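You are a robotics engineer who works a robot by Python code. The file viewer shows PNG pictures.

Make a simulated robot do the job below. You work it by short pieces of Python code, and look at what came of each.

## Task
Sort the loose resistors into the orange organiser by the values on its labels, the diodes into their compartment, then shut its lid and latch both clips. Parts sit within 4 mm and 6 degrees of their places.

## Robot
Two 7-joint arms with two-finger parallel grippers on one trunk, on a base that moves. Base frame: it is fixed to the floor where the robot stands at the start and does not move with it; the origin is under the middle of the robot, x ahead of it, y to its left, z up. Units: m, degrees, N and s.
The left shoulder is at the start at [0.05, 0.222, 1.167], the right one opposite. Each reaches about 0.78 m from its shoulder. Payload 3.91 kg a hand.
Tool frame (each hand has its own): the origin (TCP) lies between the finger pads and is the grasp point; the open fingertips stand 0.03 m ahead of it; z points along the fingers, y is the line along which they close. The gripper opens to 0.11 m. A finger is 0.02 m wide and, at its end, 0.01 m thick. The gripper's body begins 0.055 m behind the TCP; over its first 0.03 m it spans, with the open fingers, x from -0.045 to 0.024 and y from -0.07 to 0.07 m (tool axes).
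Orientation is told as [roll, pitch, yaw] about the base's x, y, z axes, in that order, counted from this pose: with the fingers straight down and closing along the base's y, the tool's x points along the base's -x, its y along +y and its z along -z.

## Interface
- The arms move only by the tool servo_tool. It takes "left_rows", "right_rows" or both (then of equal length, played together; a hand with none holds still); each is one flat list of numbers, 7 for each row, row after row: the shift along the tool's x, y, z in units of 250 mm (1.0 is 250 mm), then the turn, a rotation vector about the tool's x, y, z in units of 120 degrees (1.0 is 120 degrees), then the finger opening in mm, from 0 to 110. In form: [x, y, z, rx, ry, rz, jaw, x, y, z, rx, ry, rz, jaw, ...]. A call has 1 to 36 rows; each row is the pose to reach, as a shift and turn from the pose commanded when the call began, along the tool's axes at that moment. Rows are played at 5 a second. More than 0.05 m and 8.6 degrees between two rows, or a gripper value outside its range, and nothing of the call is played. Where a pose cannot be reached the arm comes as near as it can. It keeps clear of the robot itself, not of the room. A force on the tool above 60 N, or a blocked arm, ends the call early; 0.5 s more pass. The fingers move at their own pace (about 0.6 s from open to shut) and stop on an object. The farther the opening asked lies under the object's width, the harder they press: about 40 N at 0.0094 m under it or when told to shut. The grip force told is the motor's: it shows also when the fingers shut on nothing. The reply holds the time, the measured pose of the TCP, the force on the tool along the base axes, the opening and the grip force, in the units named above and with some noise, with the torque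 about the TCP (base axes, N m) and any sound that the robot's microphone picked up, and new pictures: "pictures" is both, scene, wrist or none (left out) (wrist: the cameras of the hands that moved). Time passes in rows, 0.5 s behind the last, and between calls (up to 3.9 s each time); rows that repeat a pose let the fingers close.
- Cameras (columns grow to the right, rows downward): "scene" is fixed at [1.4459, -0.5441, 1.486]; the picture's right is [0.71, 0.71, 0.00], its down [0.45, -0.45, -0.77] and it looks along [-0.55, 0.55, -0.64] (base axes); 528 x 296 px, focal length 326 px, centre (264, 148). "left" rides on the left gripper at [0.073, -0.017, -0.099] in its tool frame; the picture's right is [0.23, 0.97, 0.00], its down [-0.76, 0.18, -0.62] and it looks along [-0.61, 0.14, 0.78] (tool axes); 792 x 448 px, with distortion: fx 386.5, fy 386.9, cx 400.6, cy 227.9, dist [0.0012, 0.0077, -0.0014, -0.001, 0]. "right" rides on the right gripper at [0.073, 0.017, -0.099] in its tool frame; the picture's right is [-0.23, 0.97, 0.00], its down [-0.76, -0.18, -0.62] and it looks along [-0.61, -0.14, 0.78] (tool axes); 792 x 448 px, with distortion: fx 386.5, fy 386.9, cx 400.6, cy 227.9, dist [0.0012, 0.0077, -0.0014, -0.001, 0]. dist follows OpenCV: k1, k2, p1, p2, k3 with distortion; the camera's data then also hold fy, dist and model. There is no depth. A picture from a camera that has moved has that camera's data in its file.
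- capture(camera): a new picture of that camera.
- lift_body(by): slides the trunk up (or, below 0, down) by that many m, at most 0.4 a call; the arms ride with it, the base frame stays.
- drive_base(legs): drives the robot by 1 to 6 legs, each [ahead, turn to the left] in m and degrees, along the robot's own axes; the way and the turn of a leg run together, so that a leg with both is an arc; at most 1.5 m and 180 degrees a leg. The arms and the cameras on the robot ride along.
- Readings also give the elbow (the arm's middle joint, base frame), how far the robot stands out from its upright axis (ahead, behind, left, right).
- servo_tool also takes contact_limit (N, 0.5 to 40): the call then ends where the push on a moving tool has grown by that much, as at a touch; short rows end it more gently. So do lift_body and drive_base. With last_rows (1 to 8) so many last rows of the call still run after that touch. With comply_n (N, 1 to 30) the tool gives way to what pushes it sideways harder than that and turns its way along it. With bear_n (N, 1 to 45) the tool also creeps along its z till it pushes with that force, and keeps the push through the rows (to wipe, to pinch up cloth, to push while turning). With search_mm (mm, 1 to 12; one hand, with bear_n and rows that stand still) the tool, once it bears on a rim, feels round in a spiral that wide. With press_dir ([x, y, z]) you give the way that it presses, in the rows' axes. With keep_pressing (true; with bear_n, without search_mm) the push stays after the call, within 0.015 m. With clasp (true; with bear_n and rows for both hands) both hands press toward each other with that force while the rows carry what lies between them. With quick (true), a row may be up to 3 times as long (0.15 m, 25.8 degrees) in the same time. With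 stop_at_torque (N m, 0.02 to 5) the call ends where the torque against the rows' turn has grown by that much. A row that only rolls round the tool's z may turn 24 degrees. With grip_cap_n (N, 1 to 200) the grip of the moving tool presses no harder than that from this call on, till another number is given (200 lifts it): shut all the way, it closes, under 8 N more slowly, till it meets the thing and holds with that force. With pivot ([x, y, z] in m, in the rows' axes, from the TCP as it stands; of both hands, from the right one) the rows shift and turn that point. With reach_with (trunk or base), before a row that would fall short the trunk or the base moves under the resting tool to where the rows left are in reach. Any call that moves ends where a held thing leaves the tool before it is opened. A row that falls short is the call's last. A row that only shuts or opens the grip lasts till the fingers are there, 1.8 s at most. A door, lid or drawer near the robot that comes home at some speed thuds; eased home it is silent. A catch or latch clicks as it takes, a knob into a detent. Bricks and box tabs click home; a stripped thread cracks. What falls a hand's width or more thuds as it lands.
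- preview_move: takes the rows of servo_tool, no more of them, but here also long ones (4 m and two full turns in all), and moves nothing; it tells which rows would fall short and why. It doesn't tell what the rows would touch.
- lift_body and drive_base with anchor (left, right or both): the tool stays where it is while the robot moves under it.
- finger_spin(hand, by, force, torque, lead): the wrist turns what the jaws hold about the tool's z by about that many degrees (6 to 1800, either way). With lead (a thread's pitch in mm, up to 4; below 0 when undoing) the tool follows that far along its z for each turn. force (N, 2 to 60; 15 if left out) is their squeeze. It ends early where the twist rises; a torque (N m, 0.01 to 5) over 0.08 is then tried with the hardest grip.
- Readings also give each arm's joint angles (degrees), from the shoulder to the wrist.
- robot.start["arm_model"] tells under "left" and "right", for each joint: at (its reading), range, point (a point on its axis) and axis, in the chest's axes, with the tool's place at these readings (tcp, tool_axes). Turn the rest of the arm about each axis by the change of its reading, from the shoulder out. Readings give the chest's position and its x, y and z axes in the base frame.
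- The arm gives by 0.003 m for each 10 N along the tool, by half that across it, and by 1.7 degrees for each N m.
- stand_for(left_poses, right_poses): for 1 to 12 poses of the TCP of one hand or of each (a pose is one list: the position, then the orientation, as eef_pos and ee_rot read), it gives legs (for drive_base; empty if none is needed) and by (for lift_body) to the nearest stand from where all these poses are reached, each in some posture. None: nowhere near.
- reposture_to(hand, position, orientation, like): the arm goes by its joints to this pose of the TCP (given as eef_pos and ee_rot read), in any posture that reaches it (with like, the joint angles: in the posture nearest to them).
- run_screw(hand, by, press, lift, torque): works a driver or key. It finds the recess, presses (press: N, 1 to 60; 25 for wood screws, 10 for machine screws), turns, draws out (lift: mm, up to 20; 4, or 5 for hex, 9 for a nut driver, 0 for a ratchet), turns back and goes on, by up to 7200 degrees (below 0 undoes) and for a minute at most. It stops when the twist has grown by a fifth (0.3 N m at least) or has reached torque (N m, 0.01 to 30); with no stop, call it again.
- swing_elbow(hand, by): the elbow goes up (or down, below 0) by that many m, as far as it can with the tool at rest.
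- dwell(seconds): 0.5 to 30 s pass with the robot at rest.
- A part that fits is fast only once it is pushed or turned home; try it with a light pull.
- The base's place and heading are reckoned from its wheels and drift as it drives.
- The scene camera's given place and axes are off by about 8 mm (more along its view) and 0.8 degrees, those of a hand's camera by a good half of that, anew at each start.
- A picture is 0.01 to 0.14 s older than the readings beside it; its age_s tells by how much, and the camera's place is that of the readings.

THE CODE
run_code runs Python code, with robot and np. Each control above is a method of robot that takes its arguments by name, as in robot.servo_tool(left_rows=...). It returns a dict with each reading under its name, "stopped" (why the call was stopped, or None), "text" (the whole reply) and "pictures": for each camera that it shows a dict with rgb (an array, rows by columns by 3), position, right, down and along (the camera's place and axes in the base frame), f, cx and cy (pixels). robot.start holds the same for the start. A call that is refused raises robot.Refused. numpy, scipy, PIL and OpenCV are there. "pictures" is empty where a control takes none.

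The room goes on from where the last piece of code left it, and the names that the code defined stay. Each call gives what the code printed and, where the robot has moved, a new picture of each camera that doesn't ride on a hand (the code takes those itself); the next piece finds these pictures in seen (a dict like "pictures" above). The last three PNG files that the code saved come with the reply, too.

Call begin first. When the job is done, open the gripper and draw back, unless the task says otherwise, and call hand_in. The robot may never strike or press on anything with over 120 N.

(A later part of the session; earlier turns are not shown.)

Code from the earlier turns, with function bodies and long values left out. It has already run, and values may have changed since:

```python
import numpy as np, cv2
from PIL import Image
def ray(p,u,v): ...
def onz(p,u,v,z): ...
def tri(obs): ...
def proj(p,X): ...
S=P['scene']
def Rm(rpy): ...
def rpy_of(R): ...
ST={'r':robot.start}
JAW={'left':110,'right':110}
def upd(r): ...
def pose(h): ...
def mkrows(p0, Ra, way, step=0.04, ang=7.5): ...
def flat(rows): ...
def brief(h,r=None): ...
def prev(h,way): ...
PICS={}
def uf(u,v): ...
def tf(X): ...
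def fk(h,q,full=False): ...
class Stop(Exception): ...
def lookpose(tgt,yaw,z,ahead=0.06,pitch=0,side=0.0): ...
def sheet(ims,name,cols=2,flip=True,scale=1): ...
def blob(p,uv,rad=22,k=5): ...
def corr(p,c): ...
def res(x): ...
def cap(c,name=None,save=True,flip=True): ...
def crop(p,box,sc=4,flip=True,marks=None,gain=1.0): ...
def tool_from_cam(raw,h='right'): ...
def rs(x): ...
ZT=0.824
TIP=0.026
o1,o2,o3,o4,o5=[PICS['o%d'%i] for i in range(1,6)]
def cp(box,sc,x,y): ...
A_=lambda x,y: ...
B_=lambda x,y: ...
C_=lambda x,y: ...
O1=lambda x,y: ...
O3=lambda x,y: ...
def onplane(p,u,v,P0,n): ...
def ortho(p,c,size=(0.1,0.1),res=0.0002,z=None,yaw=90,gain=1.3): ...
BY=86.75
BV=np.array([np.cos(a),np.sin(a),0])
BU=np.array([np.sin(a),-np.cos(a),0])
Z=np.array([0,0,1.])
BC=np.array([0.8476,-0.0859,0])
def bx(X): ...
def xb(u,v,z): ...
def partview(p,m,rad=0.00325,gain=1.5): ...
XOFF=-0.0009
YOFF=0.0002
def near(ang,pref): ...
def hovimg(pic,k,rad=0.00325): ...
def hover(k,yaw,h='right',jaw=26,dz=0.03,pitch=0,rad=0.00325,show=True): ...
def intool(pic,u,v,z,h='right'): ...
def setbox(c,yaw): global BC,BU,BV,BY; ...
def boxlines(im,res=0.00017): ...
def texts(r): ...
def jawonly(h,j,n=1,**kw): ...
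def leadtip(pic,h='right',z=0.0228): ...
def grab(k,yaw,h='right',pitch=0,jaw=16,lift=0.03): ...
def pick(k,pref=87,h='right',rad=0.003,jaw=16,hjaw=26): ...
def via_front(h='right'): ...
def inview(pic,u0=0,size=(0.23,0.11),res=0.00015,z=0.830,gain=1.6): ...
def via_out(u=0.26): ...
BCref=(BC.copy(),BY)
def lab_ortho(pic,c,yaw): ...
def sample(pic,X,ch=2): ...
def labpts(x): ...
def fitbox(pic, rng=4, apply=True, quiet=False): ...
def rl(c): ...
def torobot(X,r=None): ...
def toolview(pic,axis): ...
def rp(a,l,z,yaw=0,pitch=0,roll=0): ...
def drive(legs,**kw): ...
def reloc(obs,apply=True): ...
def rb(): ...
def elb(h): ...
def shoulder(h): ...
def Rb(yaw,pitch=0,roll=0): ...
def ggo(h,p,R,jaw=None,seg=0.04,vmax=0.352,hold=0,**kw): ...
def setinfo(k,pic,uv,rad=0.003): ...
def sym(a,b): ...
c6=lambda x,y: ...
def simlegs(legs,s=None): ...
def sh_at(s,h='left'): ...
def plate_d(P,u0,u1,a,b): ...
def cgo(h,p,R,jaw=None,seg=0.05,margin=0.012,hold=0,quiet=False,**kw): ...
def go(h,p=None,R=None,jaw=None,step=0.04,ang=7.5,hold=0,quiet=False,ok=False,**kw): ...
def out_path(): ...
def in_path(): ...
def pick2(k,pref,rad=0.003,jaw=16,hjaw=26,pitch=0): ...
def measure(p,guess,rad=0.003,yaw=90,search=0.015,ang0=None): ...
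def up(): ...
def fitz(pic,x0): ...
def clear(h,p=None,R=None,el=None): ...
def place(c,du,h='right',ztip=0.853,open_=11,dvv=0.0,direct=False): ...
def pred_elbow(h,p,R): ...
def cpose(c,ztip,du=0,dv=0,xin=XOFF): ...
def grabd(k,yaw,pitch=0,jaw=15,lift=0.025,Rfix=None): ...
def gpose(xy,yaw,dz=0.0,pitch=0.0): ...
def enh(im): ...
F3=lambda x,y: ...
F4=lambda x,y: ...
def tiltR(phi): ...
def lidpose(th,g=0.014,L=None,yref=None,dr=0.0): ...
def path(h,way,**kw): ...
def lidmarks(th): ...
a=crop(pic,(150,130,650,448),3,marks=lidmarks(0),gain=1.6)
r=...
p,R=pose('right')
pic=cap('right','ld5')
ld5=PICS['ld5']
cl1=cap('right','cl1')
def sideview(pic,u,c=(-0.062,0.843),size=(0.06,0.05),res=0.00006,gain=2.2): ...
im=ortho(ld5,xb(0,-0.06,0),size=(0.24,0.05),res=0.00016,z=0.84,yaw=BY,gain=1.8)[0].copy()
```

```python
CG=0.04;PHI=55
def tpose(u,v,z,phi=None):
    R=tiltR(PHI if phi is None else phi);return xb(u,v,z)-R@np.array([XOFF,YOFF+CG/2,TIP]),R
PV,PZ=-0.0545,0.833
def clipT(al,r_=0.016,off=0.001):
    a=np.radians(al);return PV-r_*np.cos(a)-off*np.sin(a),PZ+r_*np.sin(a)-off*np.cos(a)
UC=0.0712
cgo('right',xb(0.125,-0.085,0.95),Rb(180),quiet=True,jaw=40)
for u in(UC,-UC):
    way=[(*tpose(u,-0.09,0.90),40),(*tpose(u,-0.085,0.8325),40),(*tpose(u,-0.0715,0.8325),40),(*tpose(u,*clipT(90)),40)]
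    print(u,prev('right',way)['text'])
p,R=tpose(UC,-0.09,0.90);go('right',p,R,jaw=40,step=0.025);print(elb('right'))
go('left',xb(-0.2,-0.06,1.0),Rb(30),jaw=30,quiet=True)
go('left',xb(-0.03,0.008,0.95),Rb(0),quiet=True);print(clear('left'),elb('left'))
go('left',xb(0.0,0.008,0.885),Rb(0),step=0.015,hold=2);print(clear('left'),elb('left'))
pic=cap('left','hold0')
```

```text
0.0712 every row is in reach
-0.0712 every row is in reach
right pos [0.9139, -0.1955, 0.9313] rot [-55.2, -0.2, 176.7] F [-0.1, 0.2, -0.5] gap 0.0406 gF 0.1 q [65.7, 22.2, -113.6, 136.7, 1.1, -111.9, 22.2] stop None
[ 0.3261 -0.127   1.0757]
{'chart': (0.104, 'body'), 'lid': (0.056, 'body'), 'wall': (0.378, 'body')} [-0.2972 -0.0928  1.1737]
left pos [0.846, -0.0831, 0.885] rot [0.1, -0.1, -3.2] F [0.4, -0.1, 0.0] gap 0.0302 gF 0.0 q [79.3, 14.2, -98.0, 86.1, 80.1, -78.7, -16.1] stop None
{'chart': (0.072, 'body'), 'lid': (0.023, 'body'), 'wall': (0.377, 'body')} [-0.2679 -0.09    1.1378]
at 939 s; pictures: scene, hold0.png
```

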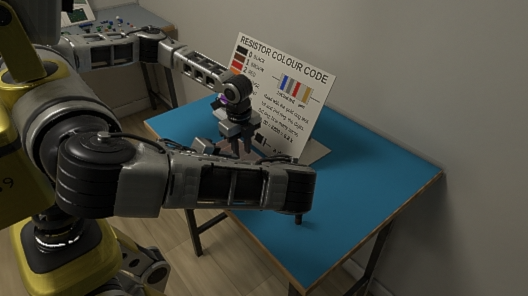

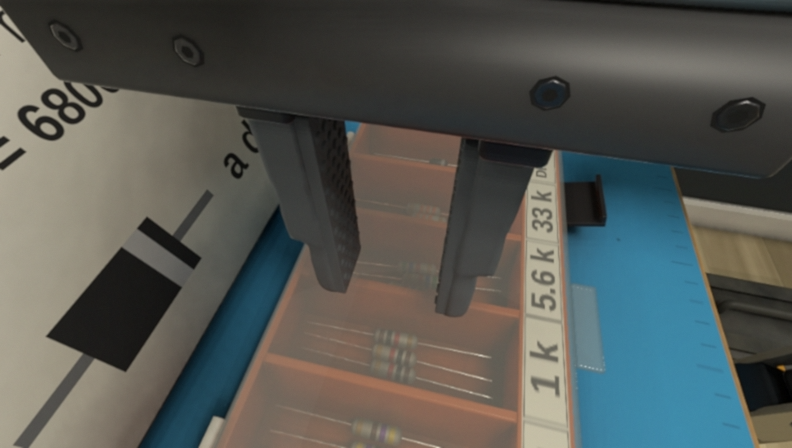

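```python
def hold(u,N=12):
    go('left',xb(u,0.008,0.884),Rb(0),step=0.015,hold=2,quiet=True)
    r=go('left',xb(u,0.008,0.872),Rb(0),step=0.002,contact_limit=2.5,ok=True,quiet=True);print('touch z',pose('left')[0][2]-TIP,r['stopped'] is not None)
    r=upd(robot.servo_tool(left_rows=[0,0,0,0,0,0,float(JAW['left'])]*8,bear_n=N,keep_pressing=True));print(r['left_force'],r['left_eef_pos'],texts(r))
hold(0.035)
p,R=tpose(UC,-0.088,0.845);go('right',p,R,step=0.012,hold=2,quiet=True)
p,R=tpose(UC,-0.086,0.833);r=go('right',p,R,step=0.003,hold=2,contact_limit=3,ok=True);print(r['left_force'])
def Tnow(): p,R=pose('right');return bx(p+R@np.array([XOFF,YOFF+CG/2,TIP]))
print('T',Tnow())
pr=cap('right','c_r',save=False);pl=cap('left','c_l',save=False)
Image.fromarray(np.hstack([crop(pr,(180,130,520,448),3,gain=1.8),crop(pl,(500,130,720,448),3,gain=1.5)])).save('a.png')
```

```text
touch z 0.8529 True
[-0.7, -1.4, 12.8] [0.8824, -0.0836, 0.8788] []
right pos [0.9141, -0.1913, 0.8643] rot [-55.1, -0.1, 177.2] F [0.3, 0.2, -0.4] gap 0.0406 gF 0.0 q [61.5, 22.2, -120.0, 126.9, -5.6, -103.8, 26.0] stop None
[-2.3, -0.2, 12.9]
T [ 0.0714 -0.0863  0.8329]
at 947 s; pictures: scene, a.png
```

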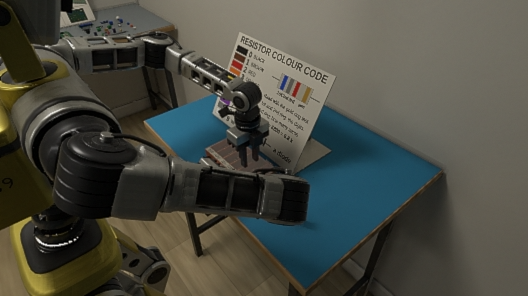

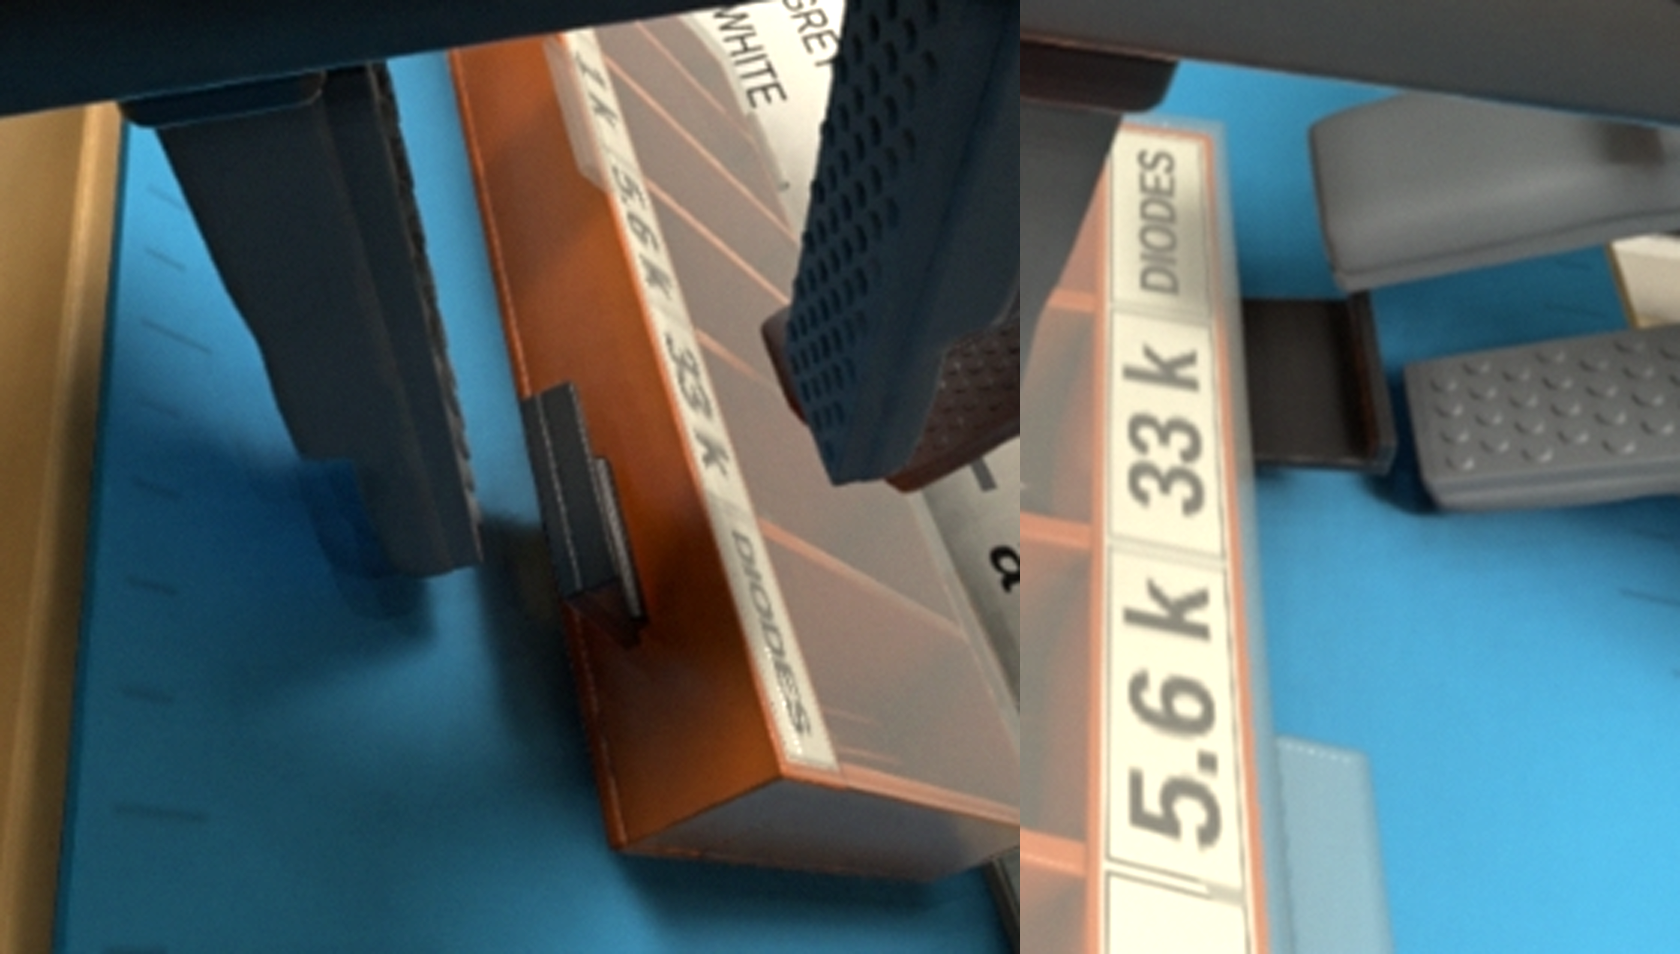

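```python
def view2(name='a'):
    pr=cap('right','c_r',save=False);pl=cap('left','c_l',save=False)
    Image.fromarray(np.hstack([crop(pr,(180,130,520,448),3,gain=1.8),crop(pl,(500,130,720,448),3,gain=1.5)])).save(name+'.png')
way=[(*tpose(UC,v,0.8325),40) for v in(-0.081,-0.076,-0.0715)]+[(*tpose(UC,*clipT(a)),40) for a in (15,25,35,45,53,60)]
r=path('right',way,contact_limit=6);print('T',Tnow(),r['left_force']);view2()
```

```text
TEXT ['heard: click']
tcp [ 0.0716 -0.0727  0.8789] err mm [-0.4652  0.4219  1.0837] F [0.0, 0.2, 0.2] q [64.1, 23.5, -116.4, 126.5, -1.7, -101.3, 23.4]
T [ 0.0708 -0.063   0.8474] [-2.0, -0.6, 12.3]
at 949 s; pictures: scene, a.png
```

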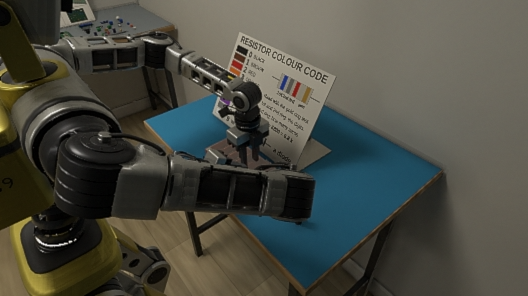

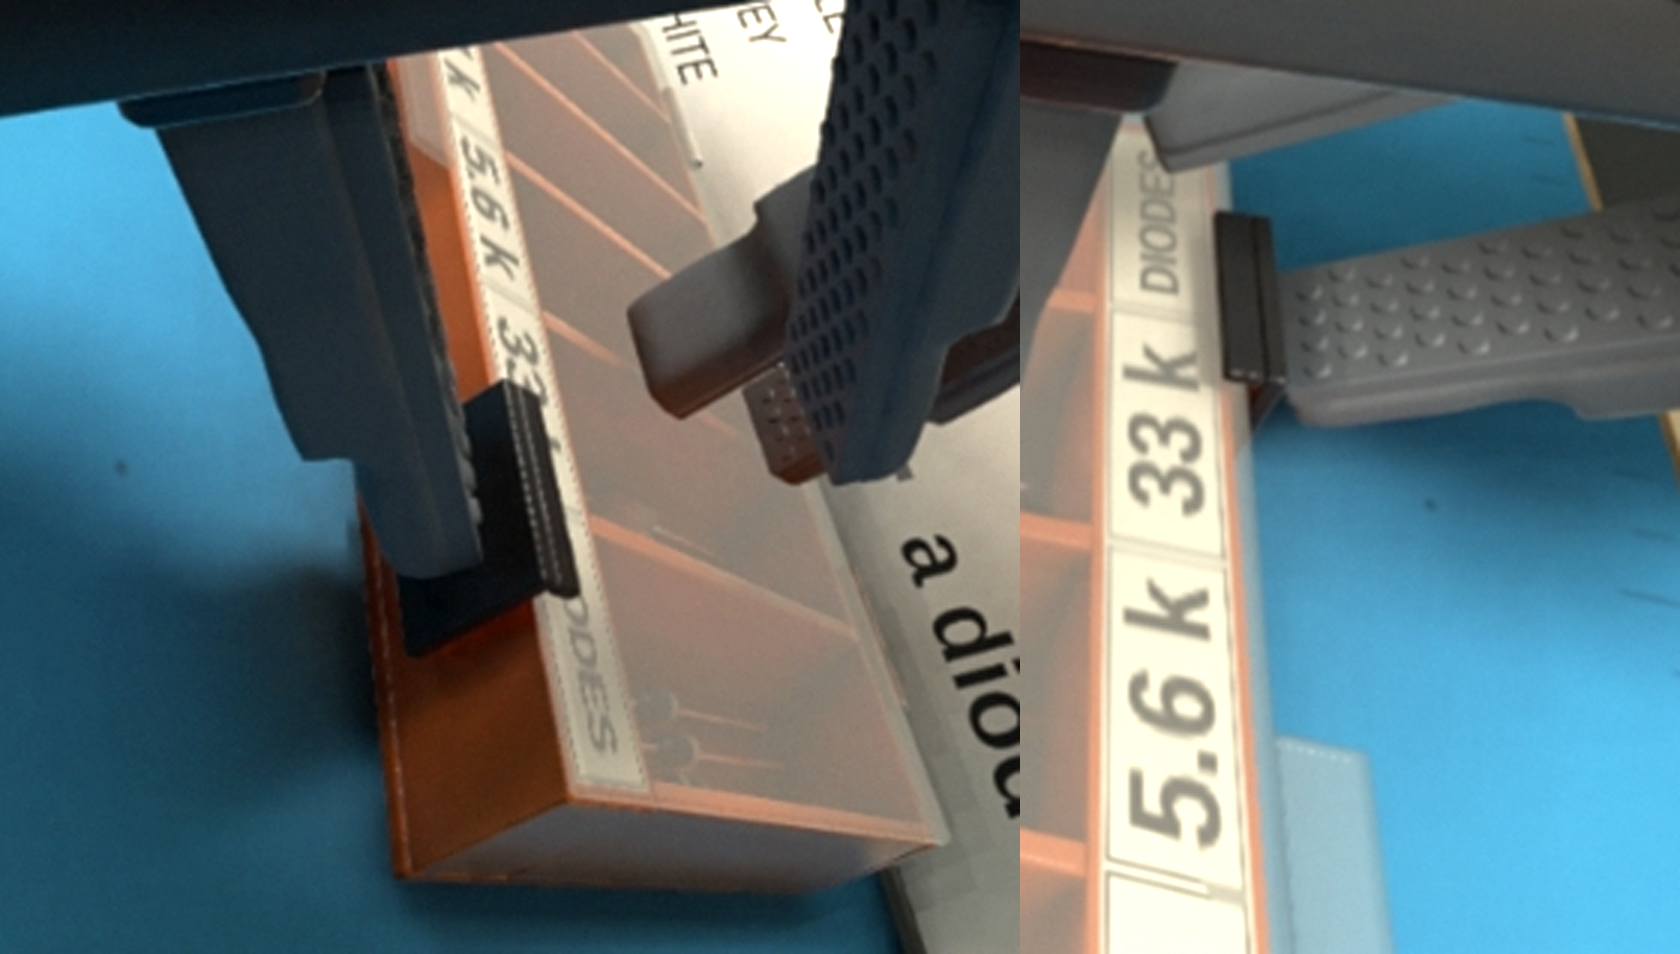

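```python
way=[(*tpose(UC,v,z),40) for v,z in[(-0.0615,0.848),(-0.060,0.8485),(-0.0585,0.849),(-0.057,0.849),(-0.0555,0.849),(-0.054,0.849)]]
r=path('right',way,contact_limit=8);print('T',Tnow(),r['left_force']);view2()
```

```text
TEXT ["stopped in row 8 (right hand): the force on the tool changed by as much as was asked; the commanded pose now lies on the row's line, as far along as the tool got"]
tcp [ 0.0728 -0.0686  0.8798] err mm [ 0.4221 -4.9301 -0.6599] F [-0.2, -2.2, 1.7] q [64.7, 24.3, -115.6, 126.6, -0.6, -99.8, 22.7]
T [ 0.0719 -0.0594  0.8482] [-0.3, 3.9, 11.0]
at 951 s; pictures: scene, a.png
```

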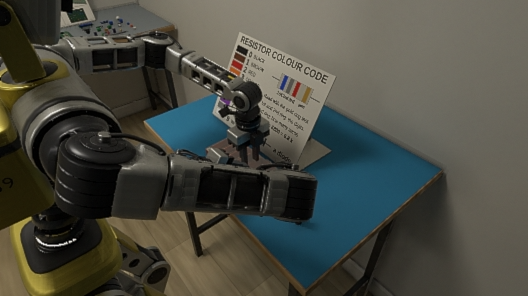

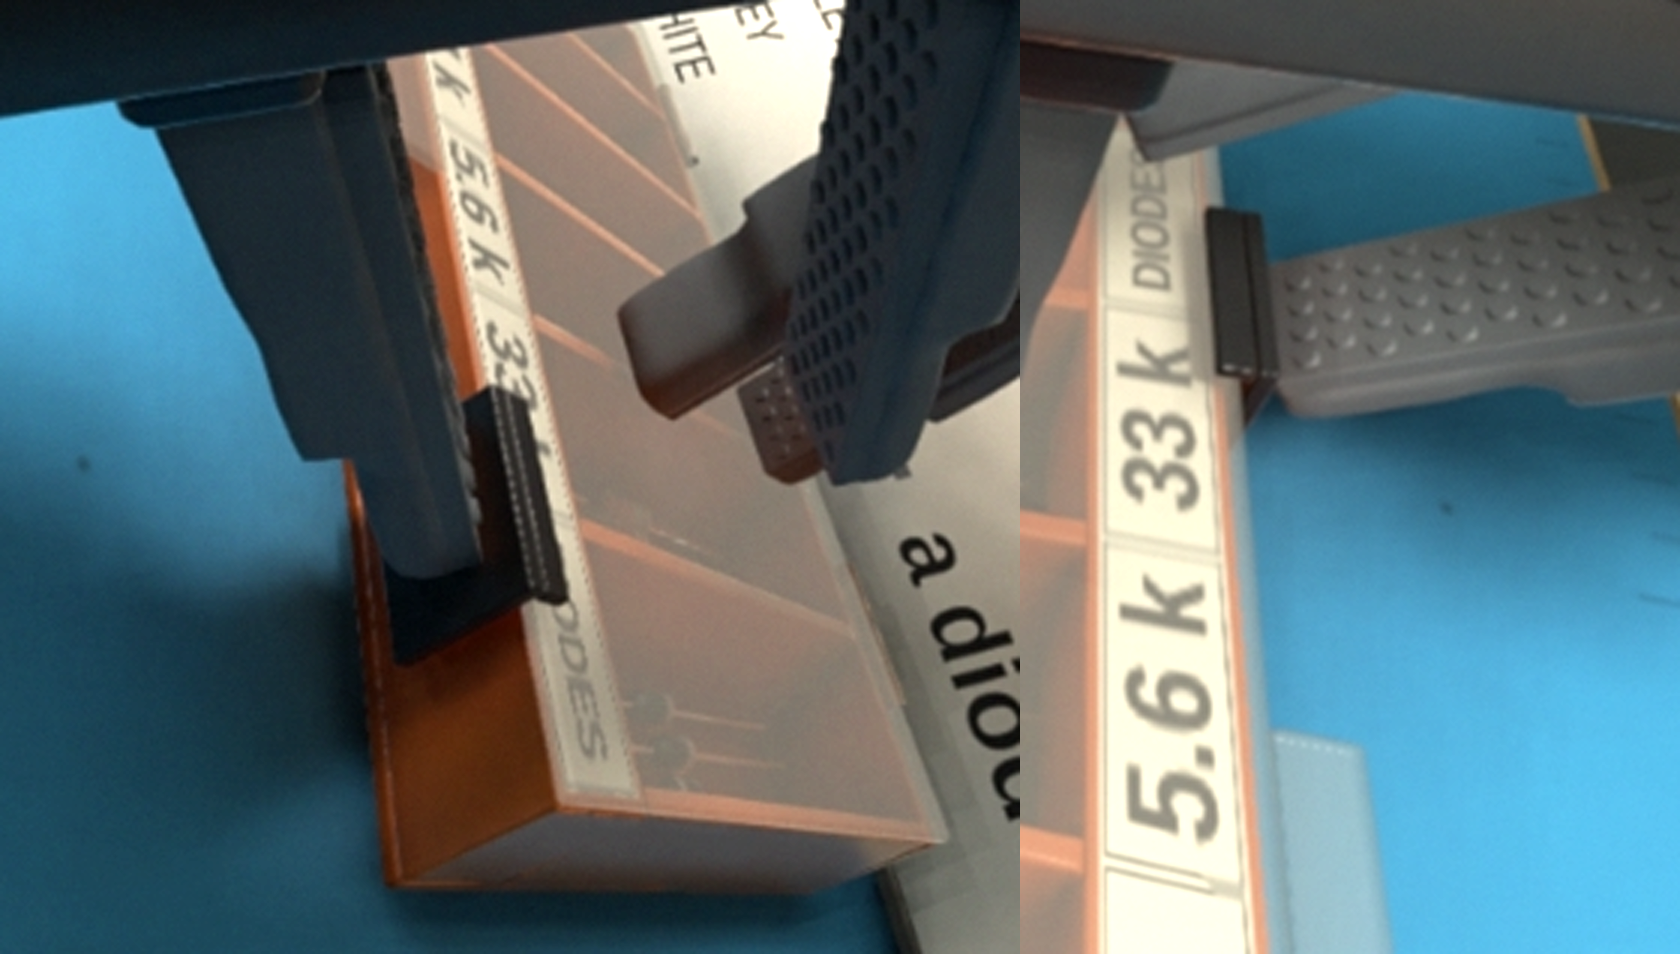

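```python
p,R=pose('right');go('right',p-BV*0.02,R,step=0.005,quiet=True)
go('right',p-BV*0.025+Z*0.05+BU*0.03,R,step=0.02,quiet=True)
go('right',xb(0.15,-0.075,0.92),Rb(180,-10),step=0.02,quiet=True)
go('right',xb(0.135,-0.066,0.888),Rb(180,-28),step=0.012,hold=4);cl2=cap('right','cl2');print(ST['r']['left_force'])
Image.fromarray(sideview(cl2,0.085)).save('a.png')
```

```text
right pos [0.9781, -0.1658, 0.888] rot [-0.1, -28.1, 176.9] F [0.7, -0.3, 0.0] gap 0.0406 gF 0.0 q [69.3, 55.8, -93.4, 116.7, 85.4, -52.8, -33.5] stop None
[-1.0, 2.6, 12.4]
at 957 s; pictures: scene, cl2.png, a.png
```

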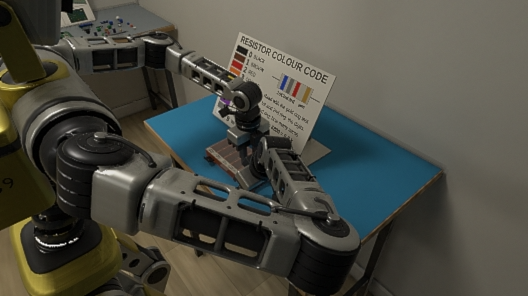

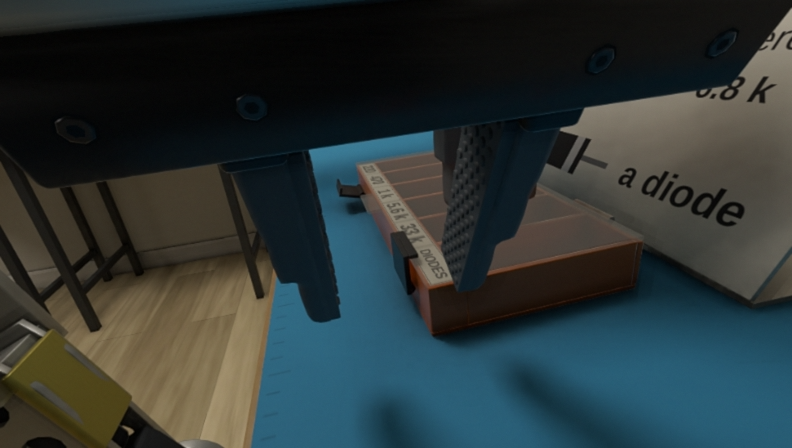

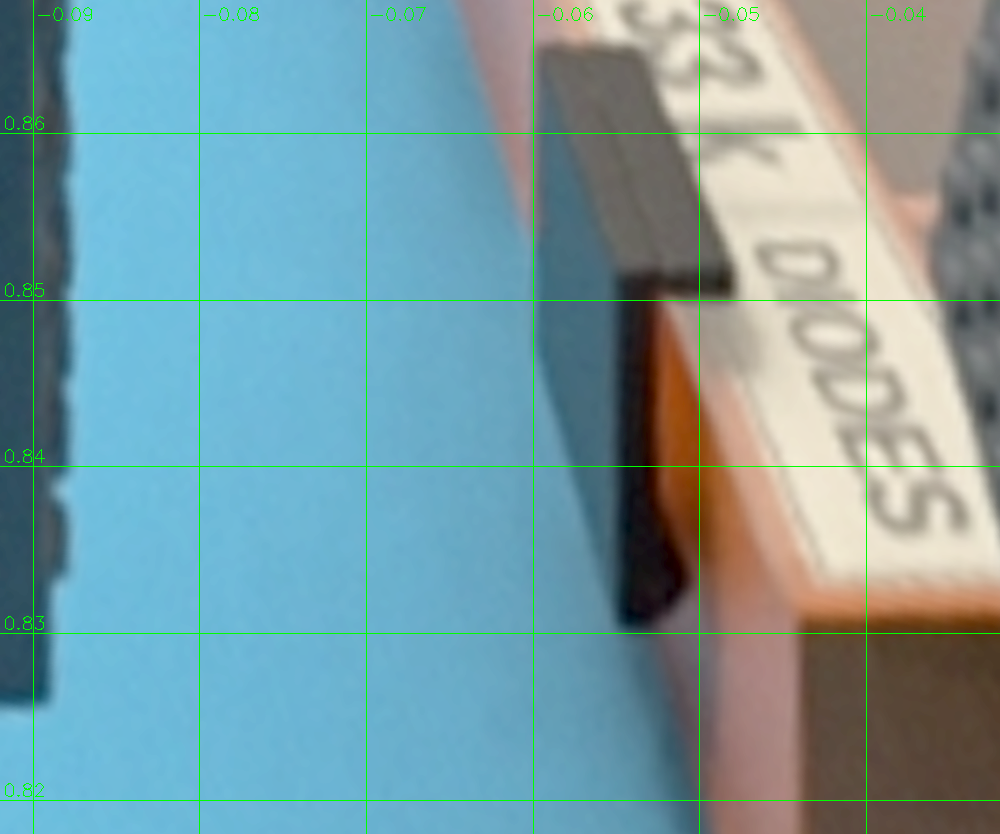

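```python
p,R=pose('left');go('left',p+Z*0.025,R,step=0.005,hold=1,quiet=True)
go('left',xb(-0.035,0.008,0.91),Rb(0),step=0.02,hold=3,quiet=True)
go('right',xb(0.14,-0.08,0.95),Rb(180),step=0.02,quiet=True,hold=3)
pic=cap('right','rg',save=False);fitbox(pic,rng=8,apply=False)
pic=cap('left','lg',save=False);fitbox(pic,rng=8,apply=False)
p,R=tpose(0.06,-0.10,0.895);go('right',p,R,jaw=40,step=0.025,quiet=True)
p,R=tpose(-UC,-0.10,0.885);go('right',p,R,jaw=40,step=0.025,hold=3)
pic=cap('right','rg2');print(elb('right'))
```

```text
box shift u,v mm, deg [0.6032 1.1    0.7812] ncc 0.18
box shift u,v mm, deg [2.0692 0.7284 0.5054] ncc 0.41
right pos [0.7708, -0.1972, 0.9175] rot [-55.0, -0.2, 176.8] F [0.2, 0.6, 1.0] gap 0.0406 gF 0.0 q [68.3, -8.6, -112.2, 111.8, 16.9, -113.5, 29.7] stop None
[ 0.169  -0.1081  1.078 ]
at 965 s; pictures: scene, rg2.png
```

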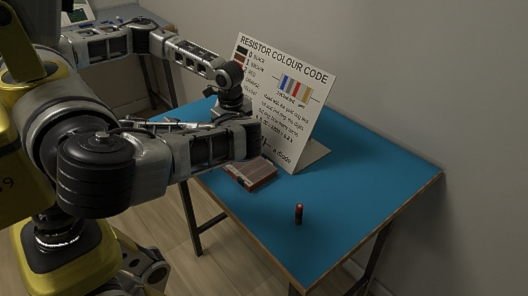

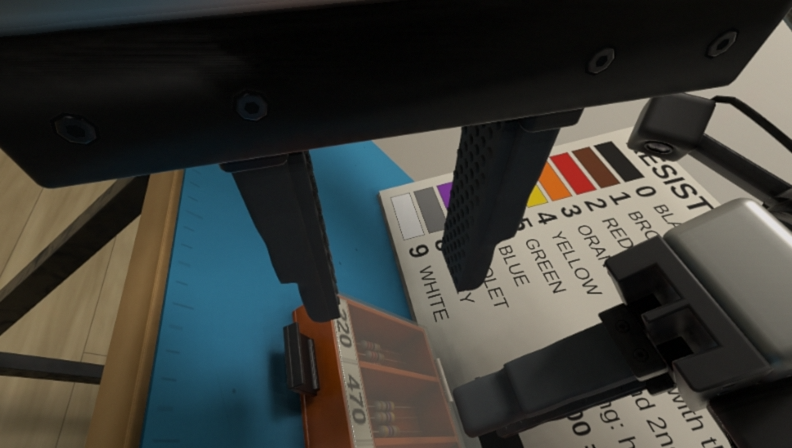

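```python
hold(-0.035)
p,R=tpose(-UC,-0.09,0.847);go('right',p,R,step=0.012,hold=2,quiet=True)
p,R=tpose(-UC,-0.087,0.833);r=go('right',p,R,step=0.003,hold=2,contact_limit=3,ok=True);print(r['left_force'],'T',Tnow())
pr=cap('right','c_r',save=False);Image.fromarray(crop(pr,(180,130,520,448),3,gain=1.8)).save('a.png')
```

```text
touch z 0.8538 True
[-2.1, -2.2, 12.5] [0.8126, -0.0814, 0.8796] []
right pos [0.7718, -0.1834, 0.8644] rot [-54.9, 0.0, 176.8] F [0.4, -0.5, -0.7] gap 0.0406 gF 0.1 q [64.0, -7.9, -117.9, 103.9, 12.0, -106.1, 31.5] stop None
[-0.7, -1.3, 11.6] T [-0.071  -0.0863  0.8329]
at 973 s; pictures: scene, a.png
```

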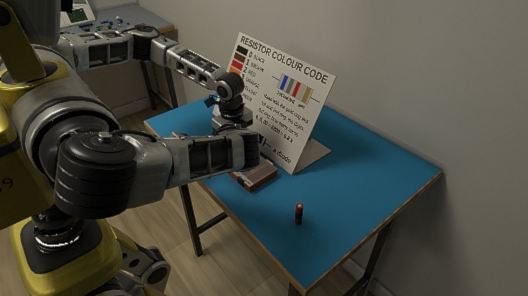

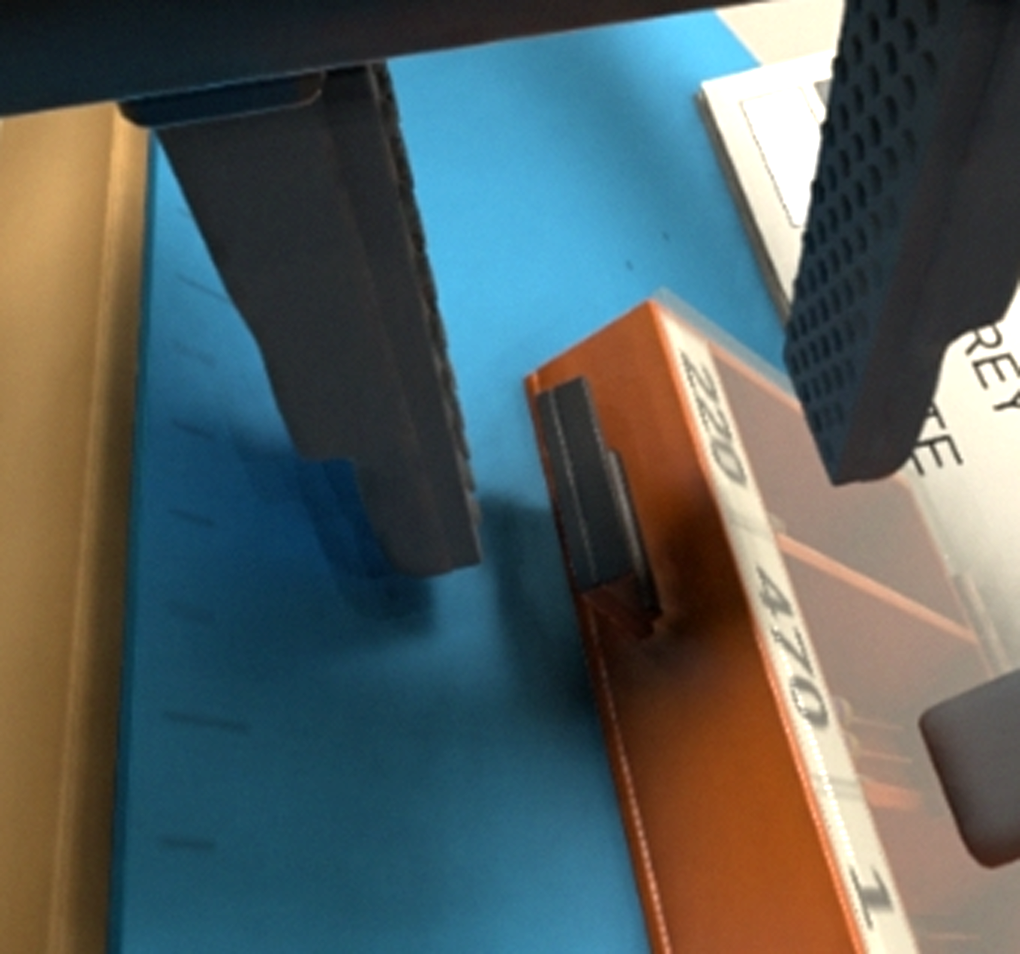

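```python
dv=0.0015
way=[(*tpose(-UC,v+dv,0.8325),40) for v in(-0.081,-0.076,-0.0715)]+[(*tpose(-UC,clipT(a)[0]+dv,clipT(a)[1]),40) for a in (15,25,35,45,53,60)]
r=path('right',way,contact_limit=6);print('T',Tnow(),r['left_force'])
pr=cap('right','c_r',save=False);a=crop(pr,(240,180,520,448),3,gain=1.8)
way=[(*tpose(-UC,v+dv,z),40) for v,z in[(-0.062,0.8475),(-0.061,0.848),(-0.060,0.8485),(-0.059,0.8485),(-0.058,0.8485)]]
r=path('right',way,contact_limit=4);print('T',Tnow(),r['left_force'])
pr=cap('right','c_r',save=False);Image.fromarray(np.hstack([a,crop(pr,(240,180,520,448),3,gain=1.8)])).save('a.png')
```

```text
TEXT ['heard: click']
tcp [-0.0702 -0.0732  0.8791] err mm [ 0.0392 -1.6702  1.2837] F [-0.2, 0.6, 1.1] q [67.2, -6.6, -115.7, 103.3, 14.1, -103.2, 29.6]
T [-0.0712 -0.0634  0.8477] [-1.8, -1.3, 12.6]
TEXT ["stopped in row 4 (right hand): the force on the tool changed by as much as was asked; the commanded pose now lies on the row's line, as far along as the tool got"]
tcp [-0.0701 -0.0703  0.8768] err mm [-0.0545 -4.1282 -3.1599] F [-1.4, -0.6, 0.0] q [67.6, -6.1, -115.4, 103.5, 14.6, -102.5, 28.7]
T [-0.0709 -0.0609  0.8453] [-0.9, 0.5, 12.4]
at 976 s; pictures: scene, a.png
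```

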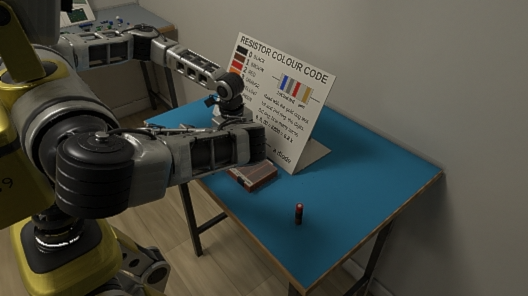

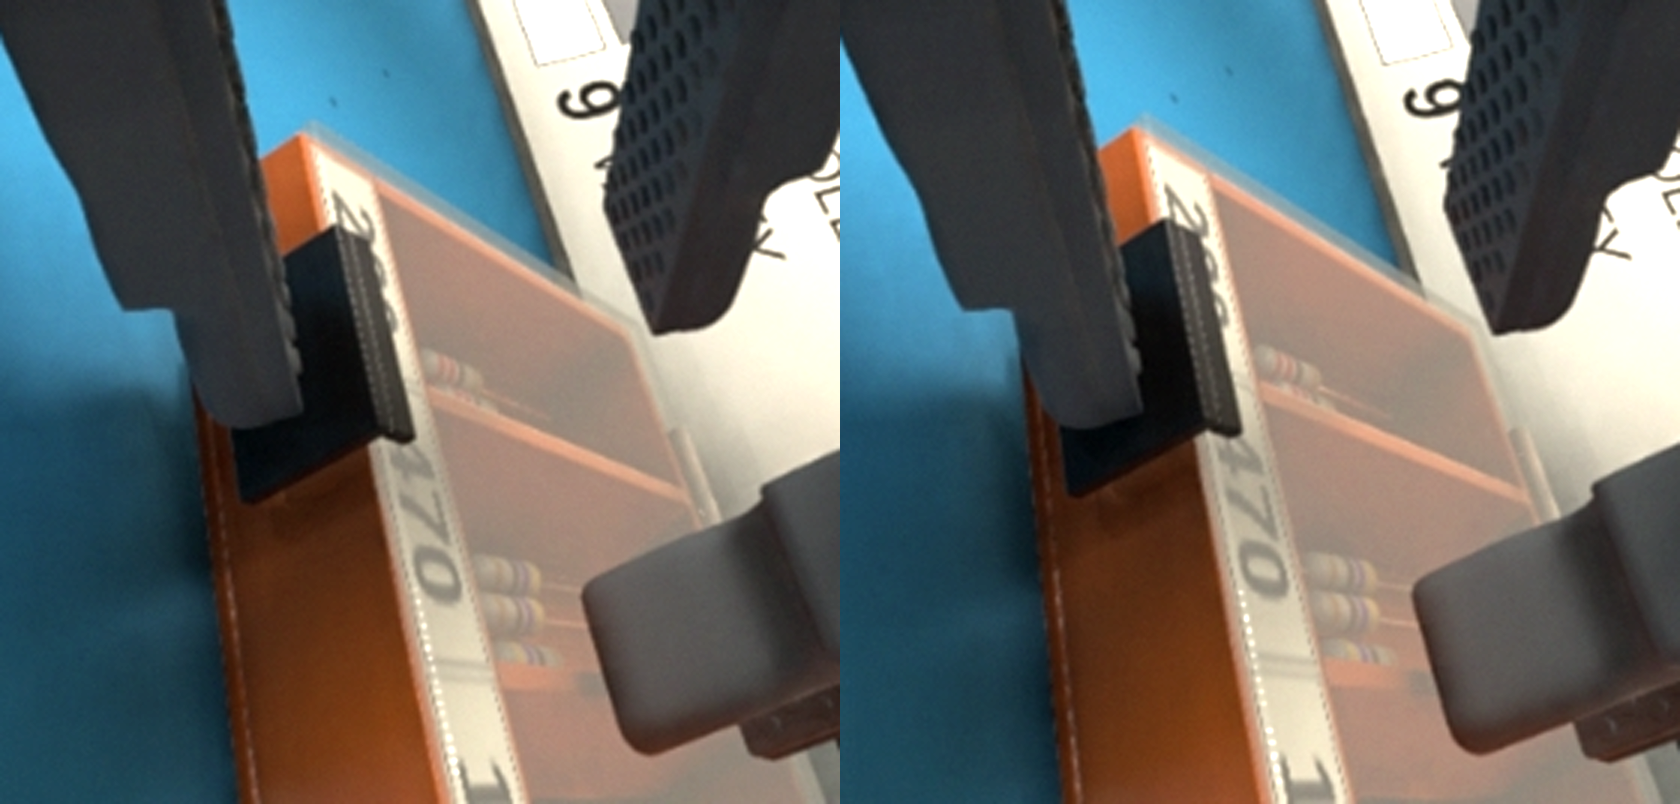

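```python
p,R=pose('right');go('right',p-BV*0.02,R,step=0.005,quiet=True)
go('right',p-BV*0.025+Z*0.05,R,step=0.02,quiet=True)
p,R=pose('left');go('left',p+Z*0.03,R,step=0.005,hold=1,quiet=True)
go('left',xb(-0.06,0.0,0.96),Rb(0),step=0.02,quiet=True)
go('left',xb(-0.24,-0.08,1.02),Rb(0),step=0.03,quiet=True,jaw=60)
go('right',xb(0.0,-0.09,0.96),Rb(180),step=0.025,quiet=True)
go('right',xb(-0.005,-0.068,0.895),Rb(180,-25),step=0.012,hold=4,jaw=50);cl3=cap('right','cl3',save=False)
a=sideview(cl3,-0.0575,res=0.00008)
go('right',xb(0.0,-0.06,0.97),Rb(180),step=0.025,quiet=True,jaw=110)
go('right',xb(0.0,-0.04,0.975),Rb(90,12),hold=4);fin=cap('right','fin');fitbox(fin,rng=8)
Image.fromarray(a).save('a.png')
im=ortho(fin,xb(0,-0.003,0),size=(0.235,0.13),res=0.00015,z=0.83,yaw=BY,gain=1)[0].astype(np.float32)
lo,hi=np.percentile(im[150:700,200:1400],[0.5,99]);Image.fromarray(np.clip((im-lo)/(hi-lo)*255,0,255).astype(np.uint8)).save('b.png')
```

```text
right pos [0.8377, -0.1584, 0.8935] rot [-0.3, -24.5, 176.9] F [0.0, -0.4, 0.1] gap 0.0506 gF 0.2 q [56.7, 27.3, -77.3, 109.6, 66.4, -72.1, -13.4] stop None
right pos [0.8432, -0.1303, 0.9754] rot [-0.2, 12.3, 87.0] F [-0.1, -0.7, -0.9] gap 0.11 gF 0.0 q [76.5, 11.1, -79.0, 88.8, 88.6, -101.1, 77.0] stop None
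box shift u,v mm, deg [0.2924 2.5998 0.6599] ncc 0.82
at 993 s; pictures: scene, fin.png, a.png, b.png
```

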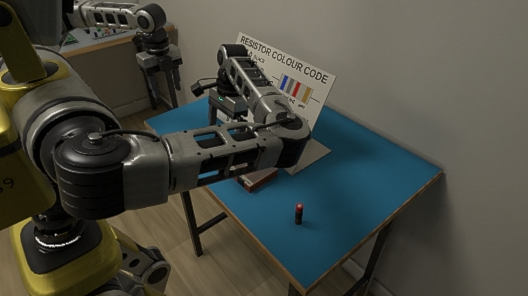

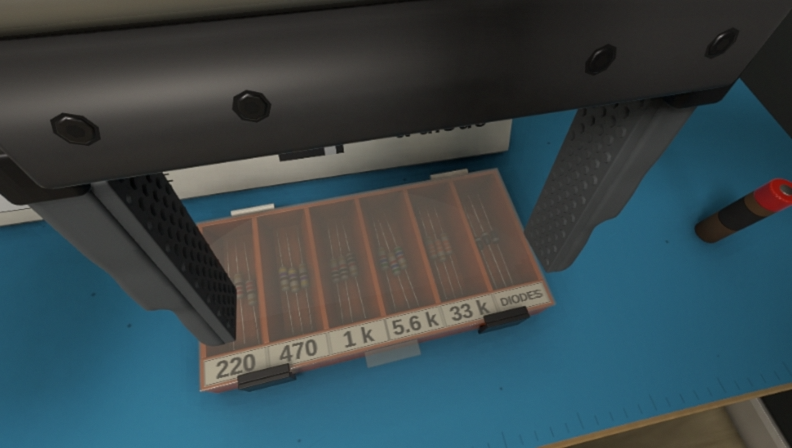

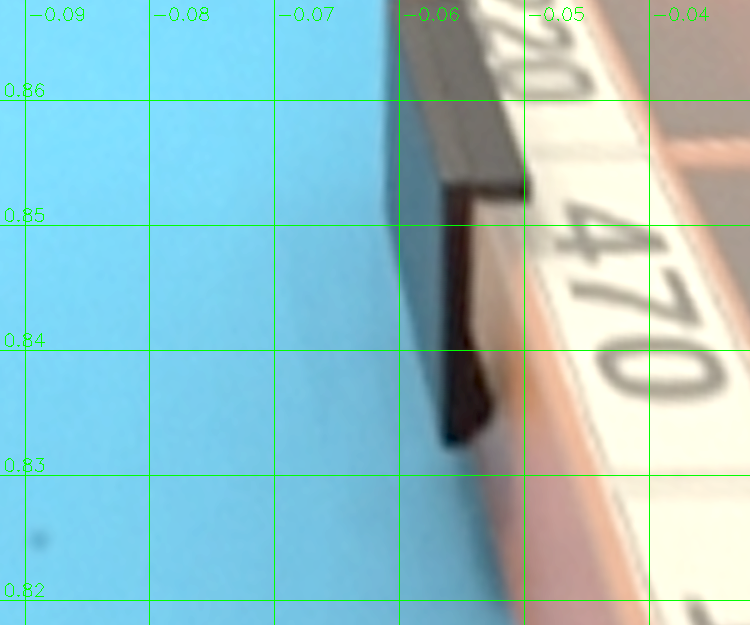

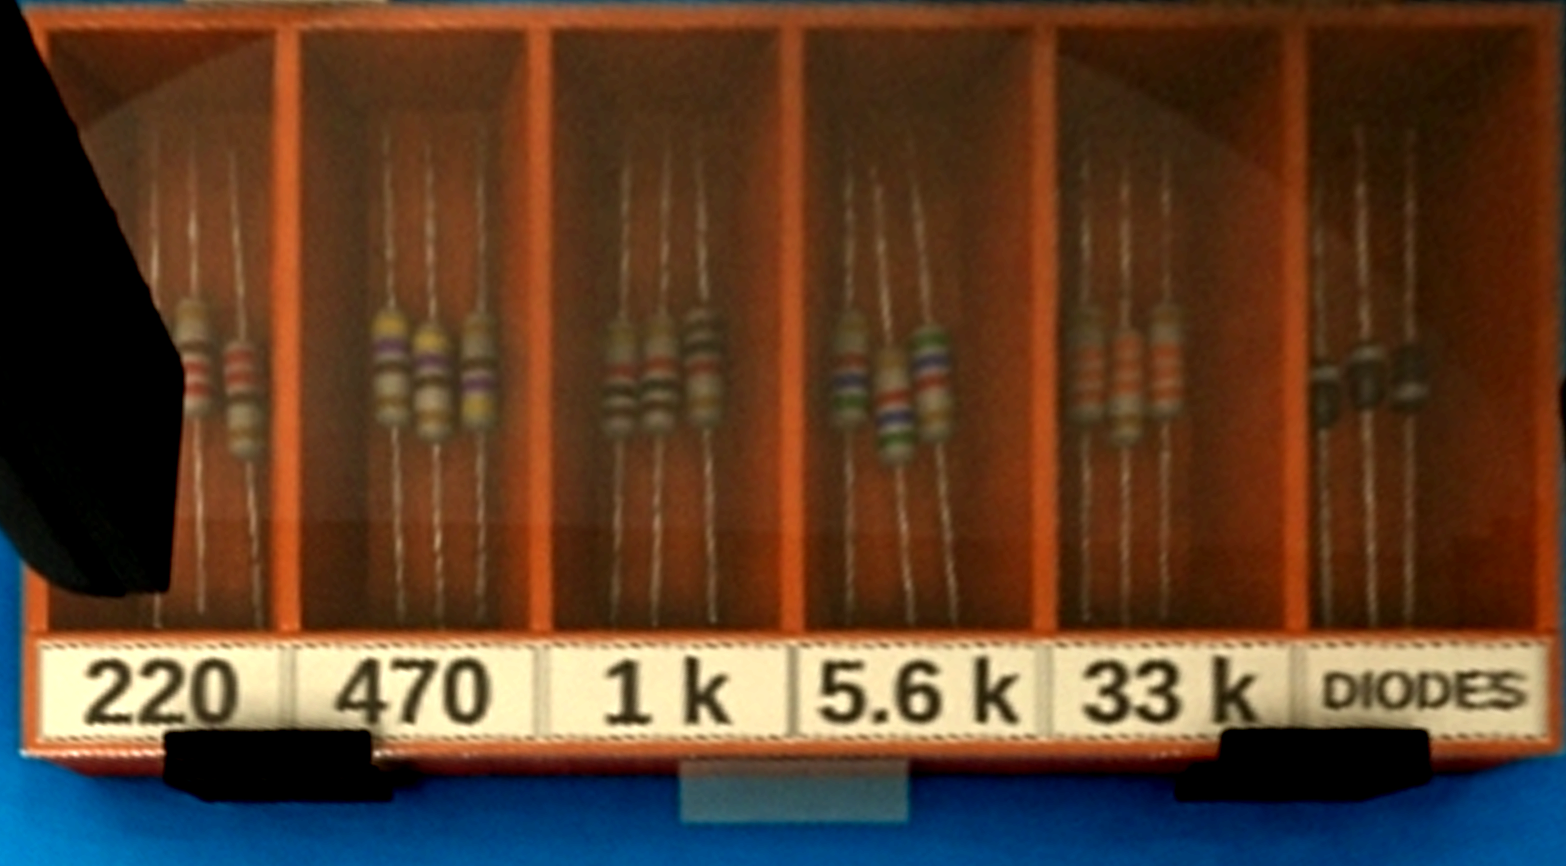

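```python
now=[bx(onz(fin,*uf(*uv),ZT))[:2] for uv in[(93,294),(129,325),(501,388)]]
cb=BC.copy(),BY
setbox(BCref[0]-np.array([0.0007,0.0008,0]),86.75)
print('dots now',now,'\ndots at first',[bx(onz(PICS['pl3'],*uf(*uv),ZT))[:2] for uv in[(63,352),(103,392)]],bx(onz(o2,*uf(504,349),ZT))[:2])
setbox(*cb)
go('right',*rp(0.33,-0.19,1.08),jaw=110,quiet=True)
go('left',*rp(0.33,0.19,1.08),jaw=110,quiet=True)
drive([[-0.2,0]])
upd(robot.dwell(seconds=2))
a=cap('right','e_r',save=False);b=cap('left','e_l',save=False);sc_=cap('scene')
sheet([a['rgb'],b['rgb']],'a')
Image.fromarray(np.hstack([cv2.resize(q['rgb'][20:296,130:450],None,fx=2.5,fy=2.5,interpolation=cv2.INTER_CUBIC) for q in(S,sc_)])).save('b.png')
print(ST['r']['left_finger_gap'],ST['r']['right_finger_gap'])
```

```text
dots now [array([-0.1819,  0.0256]), array([-0.1585, -0.0005]), array([ 0.0638, -0.092 ])] 
dots at first [array([-0.1841,  0.0264]), array([-0.1594,  0.0004])] [ 0.0638 -0.0886]
[0.8173, -0.7176, 86.5] [0.375, 0.293, 0.515, 0.52] None []
0.1099 0.11
at 1001 s; pictures: scene, a.png, b.png
```

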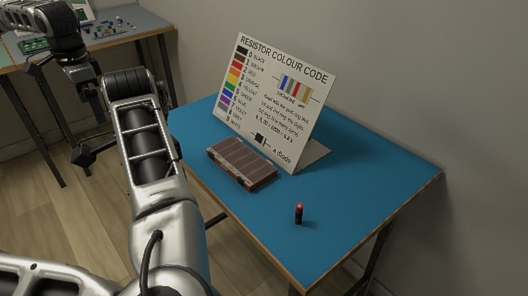

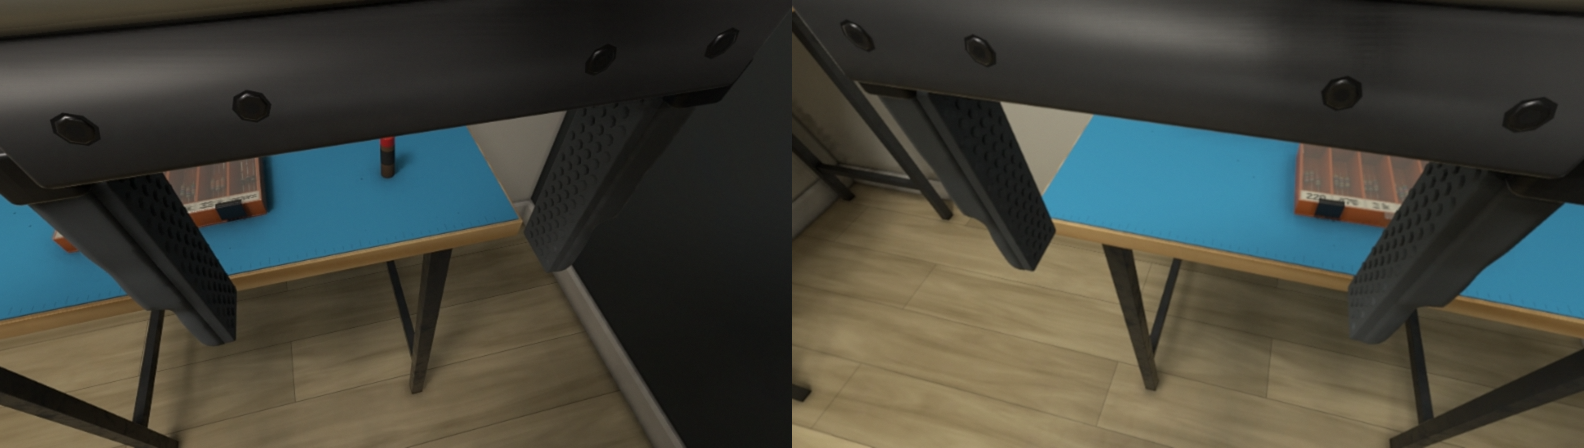

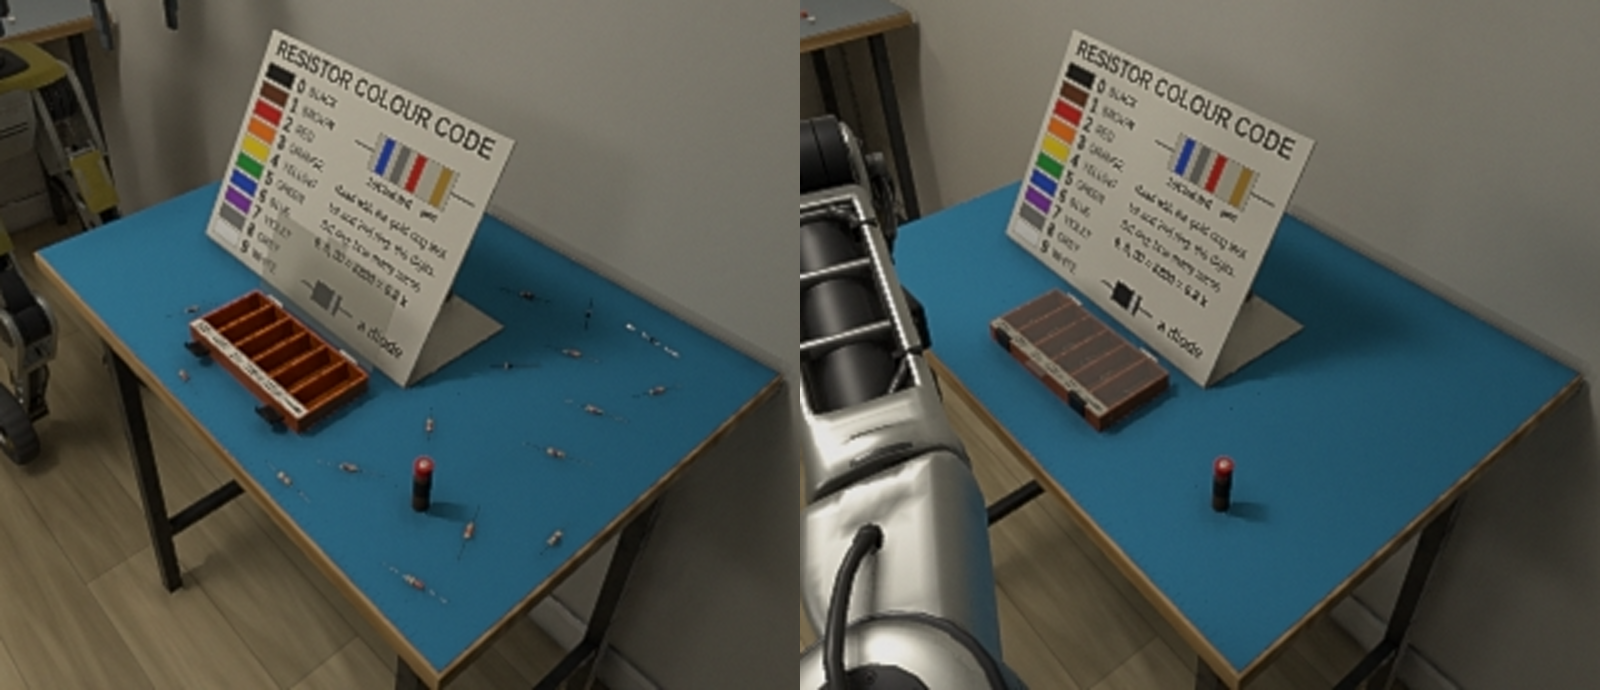

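Request:
hand_in()

```text
Handed in.
```

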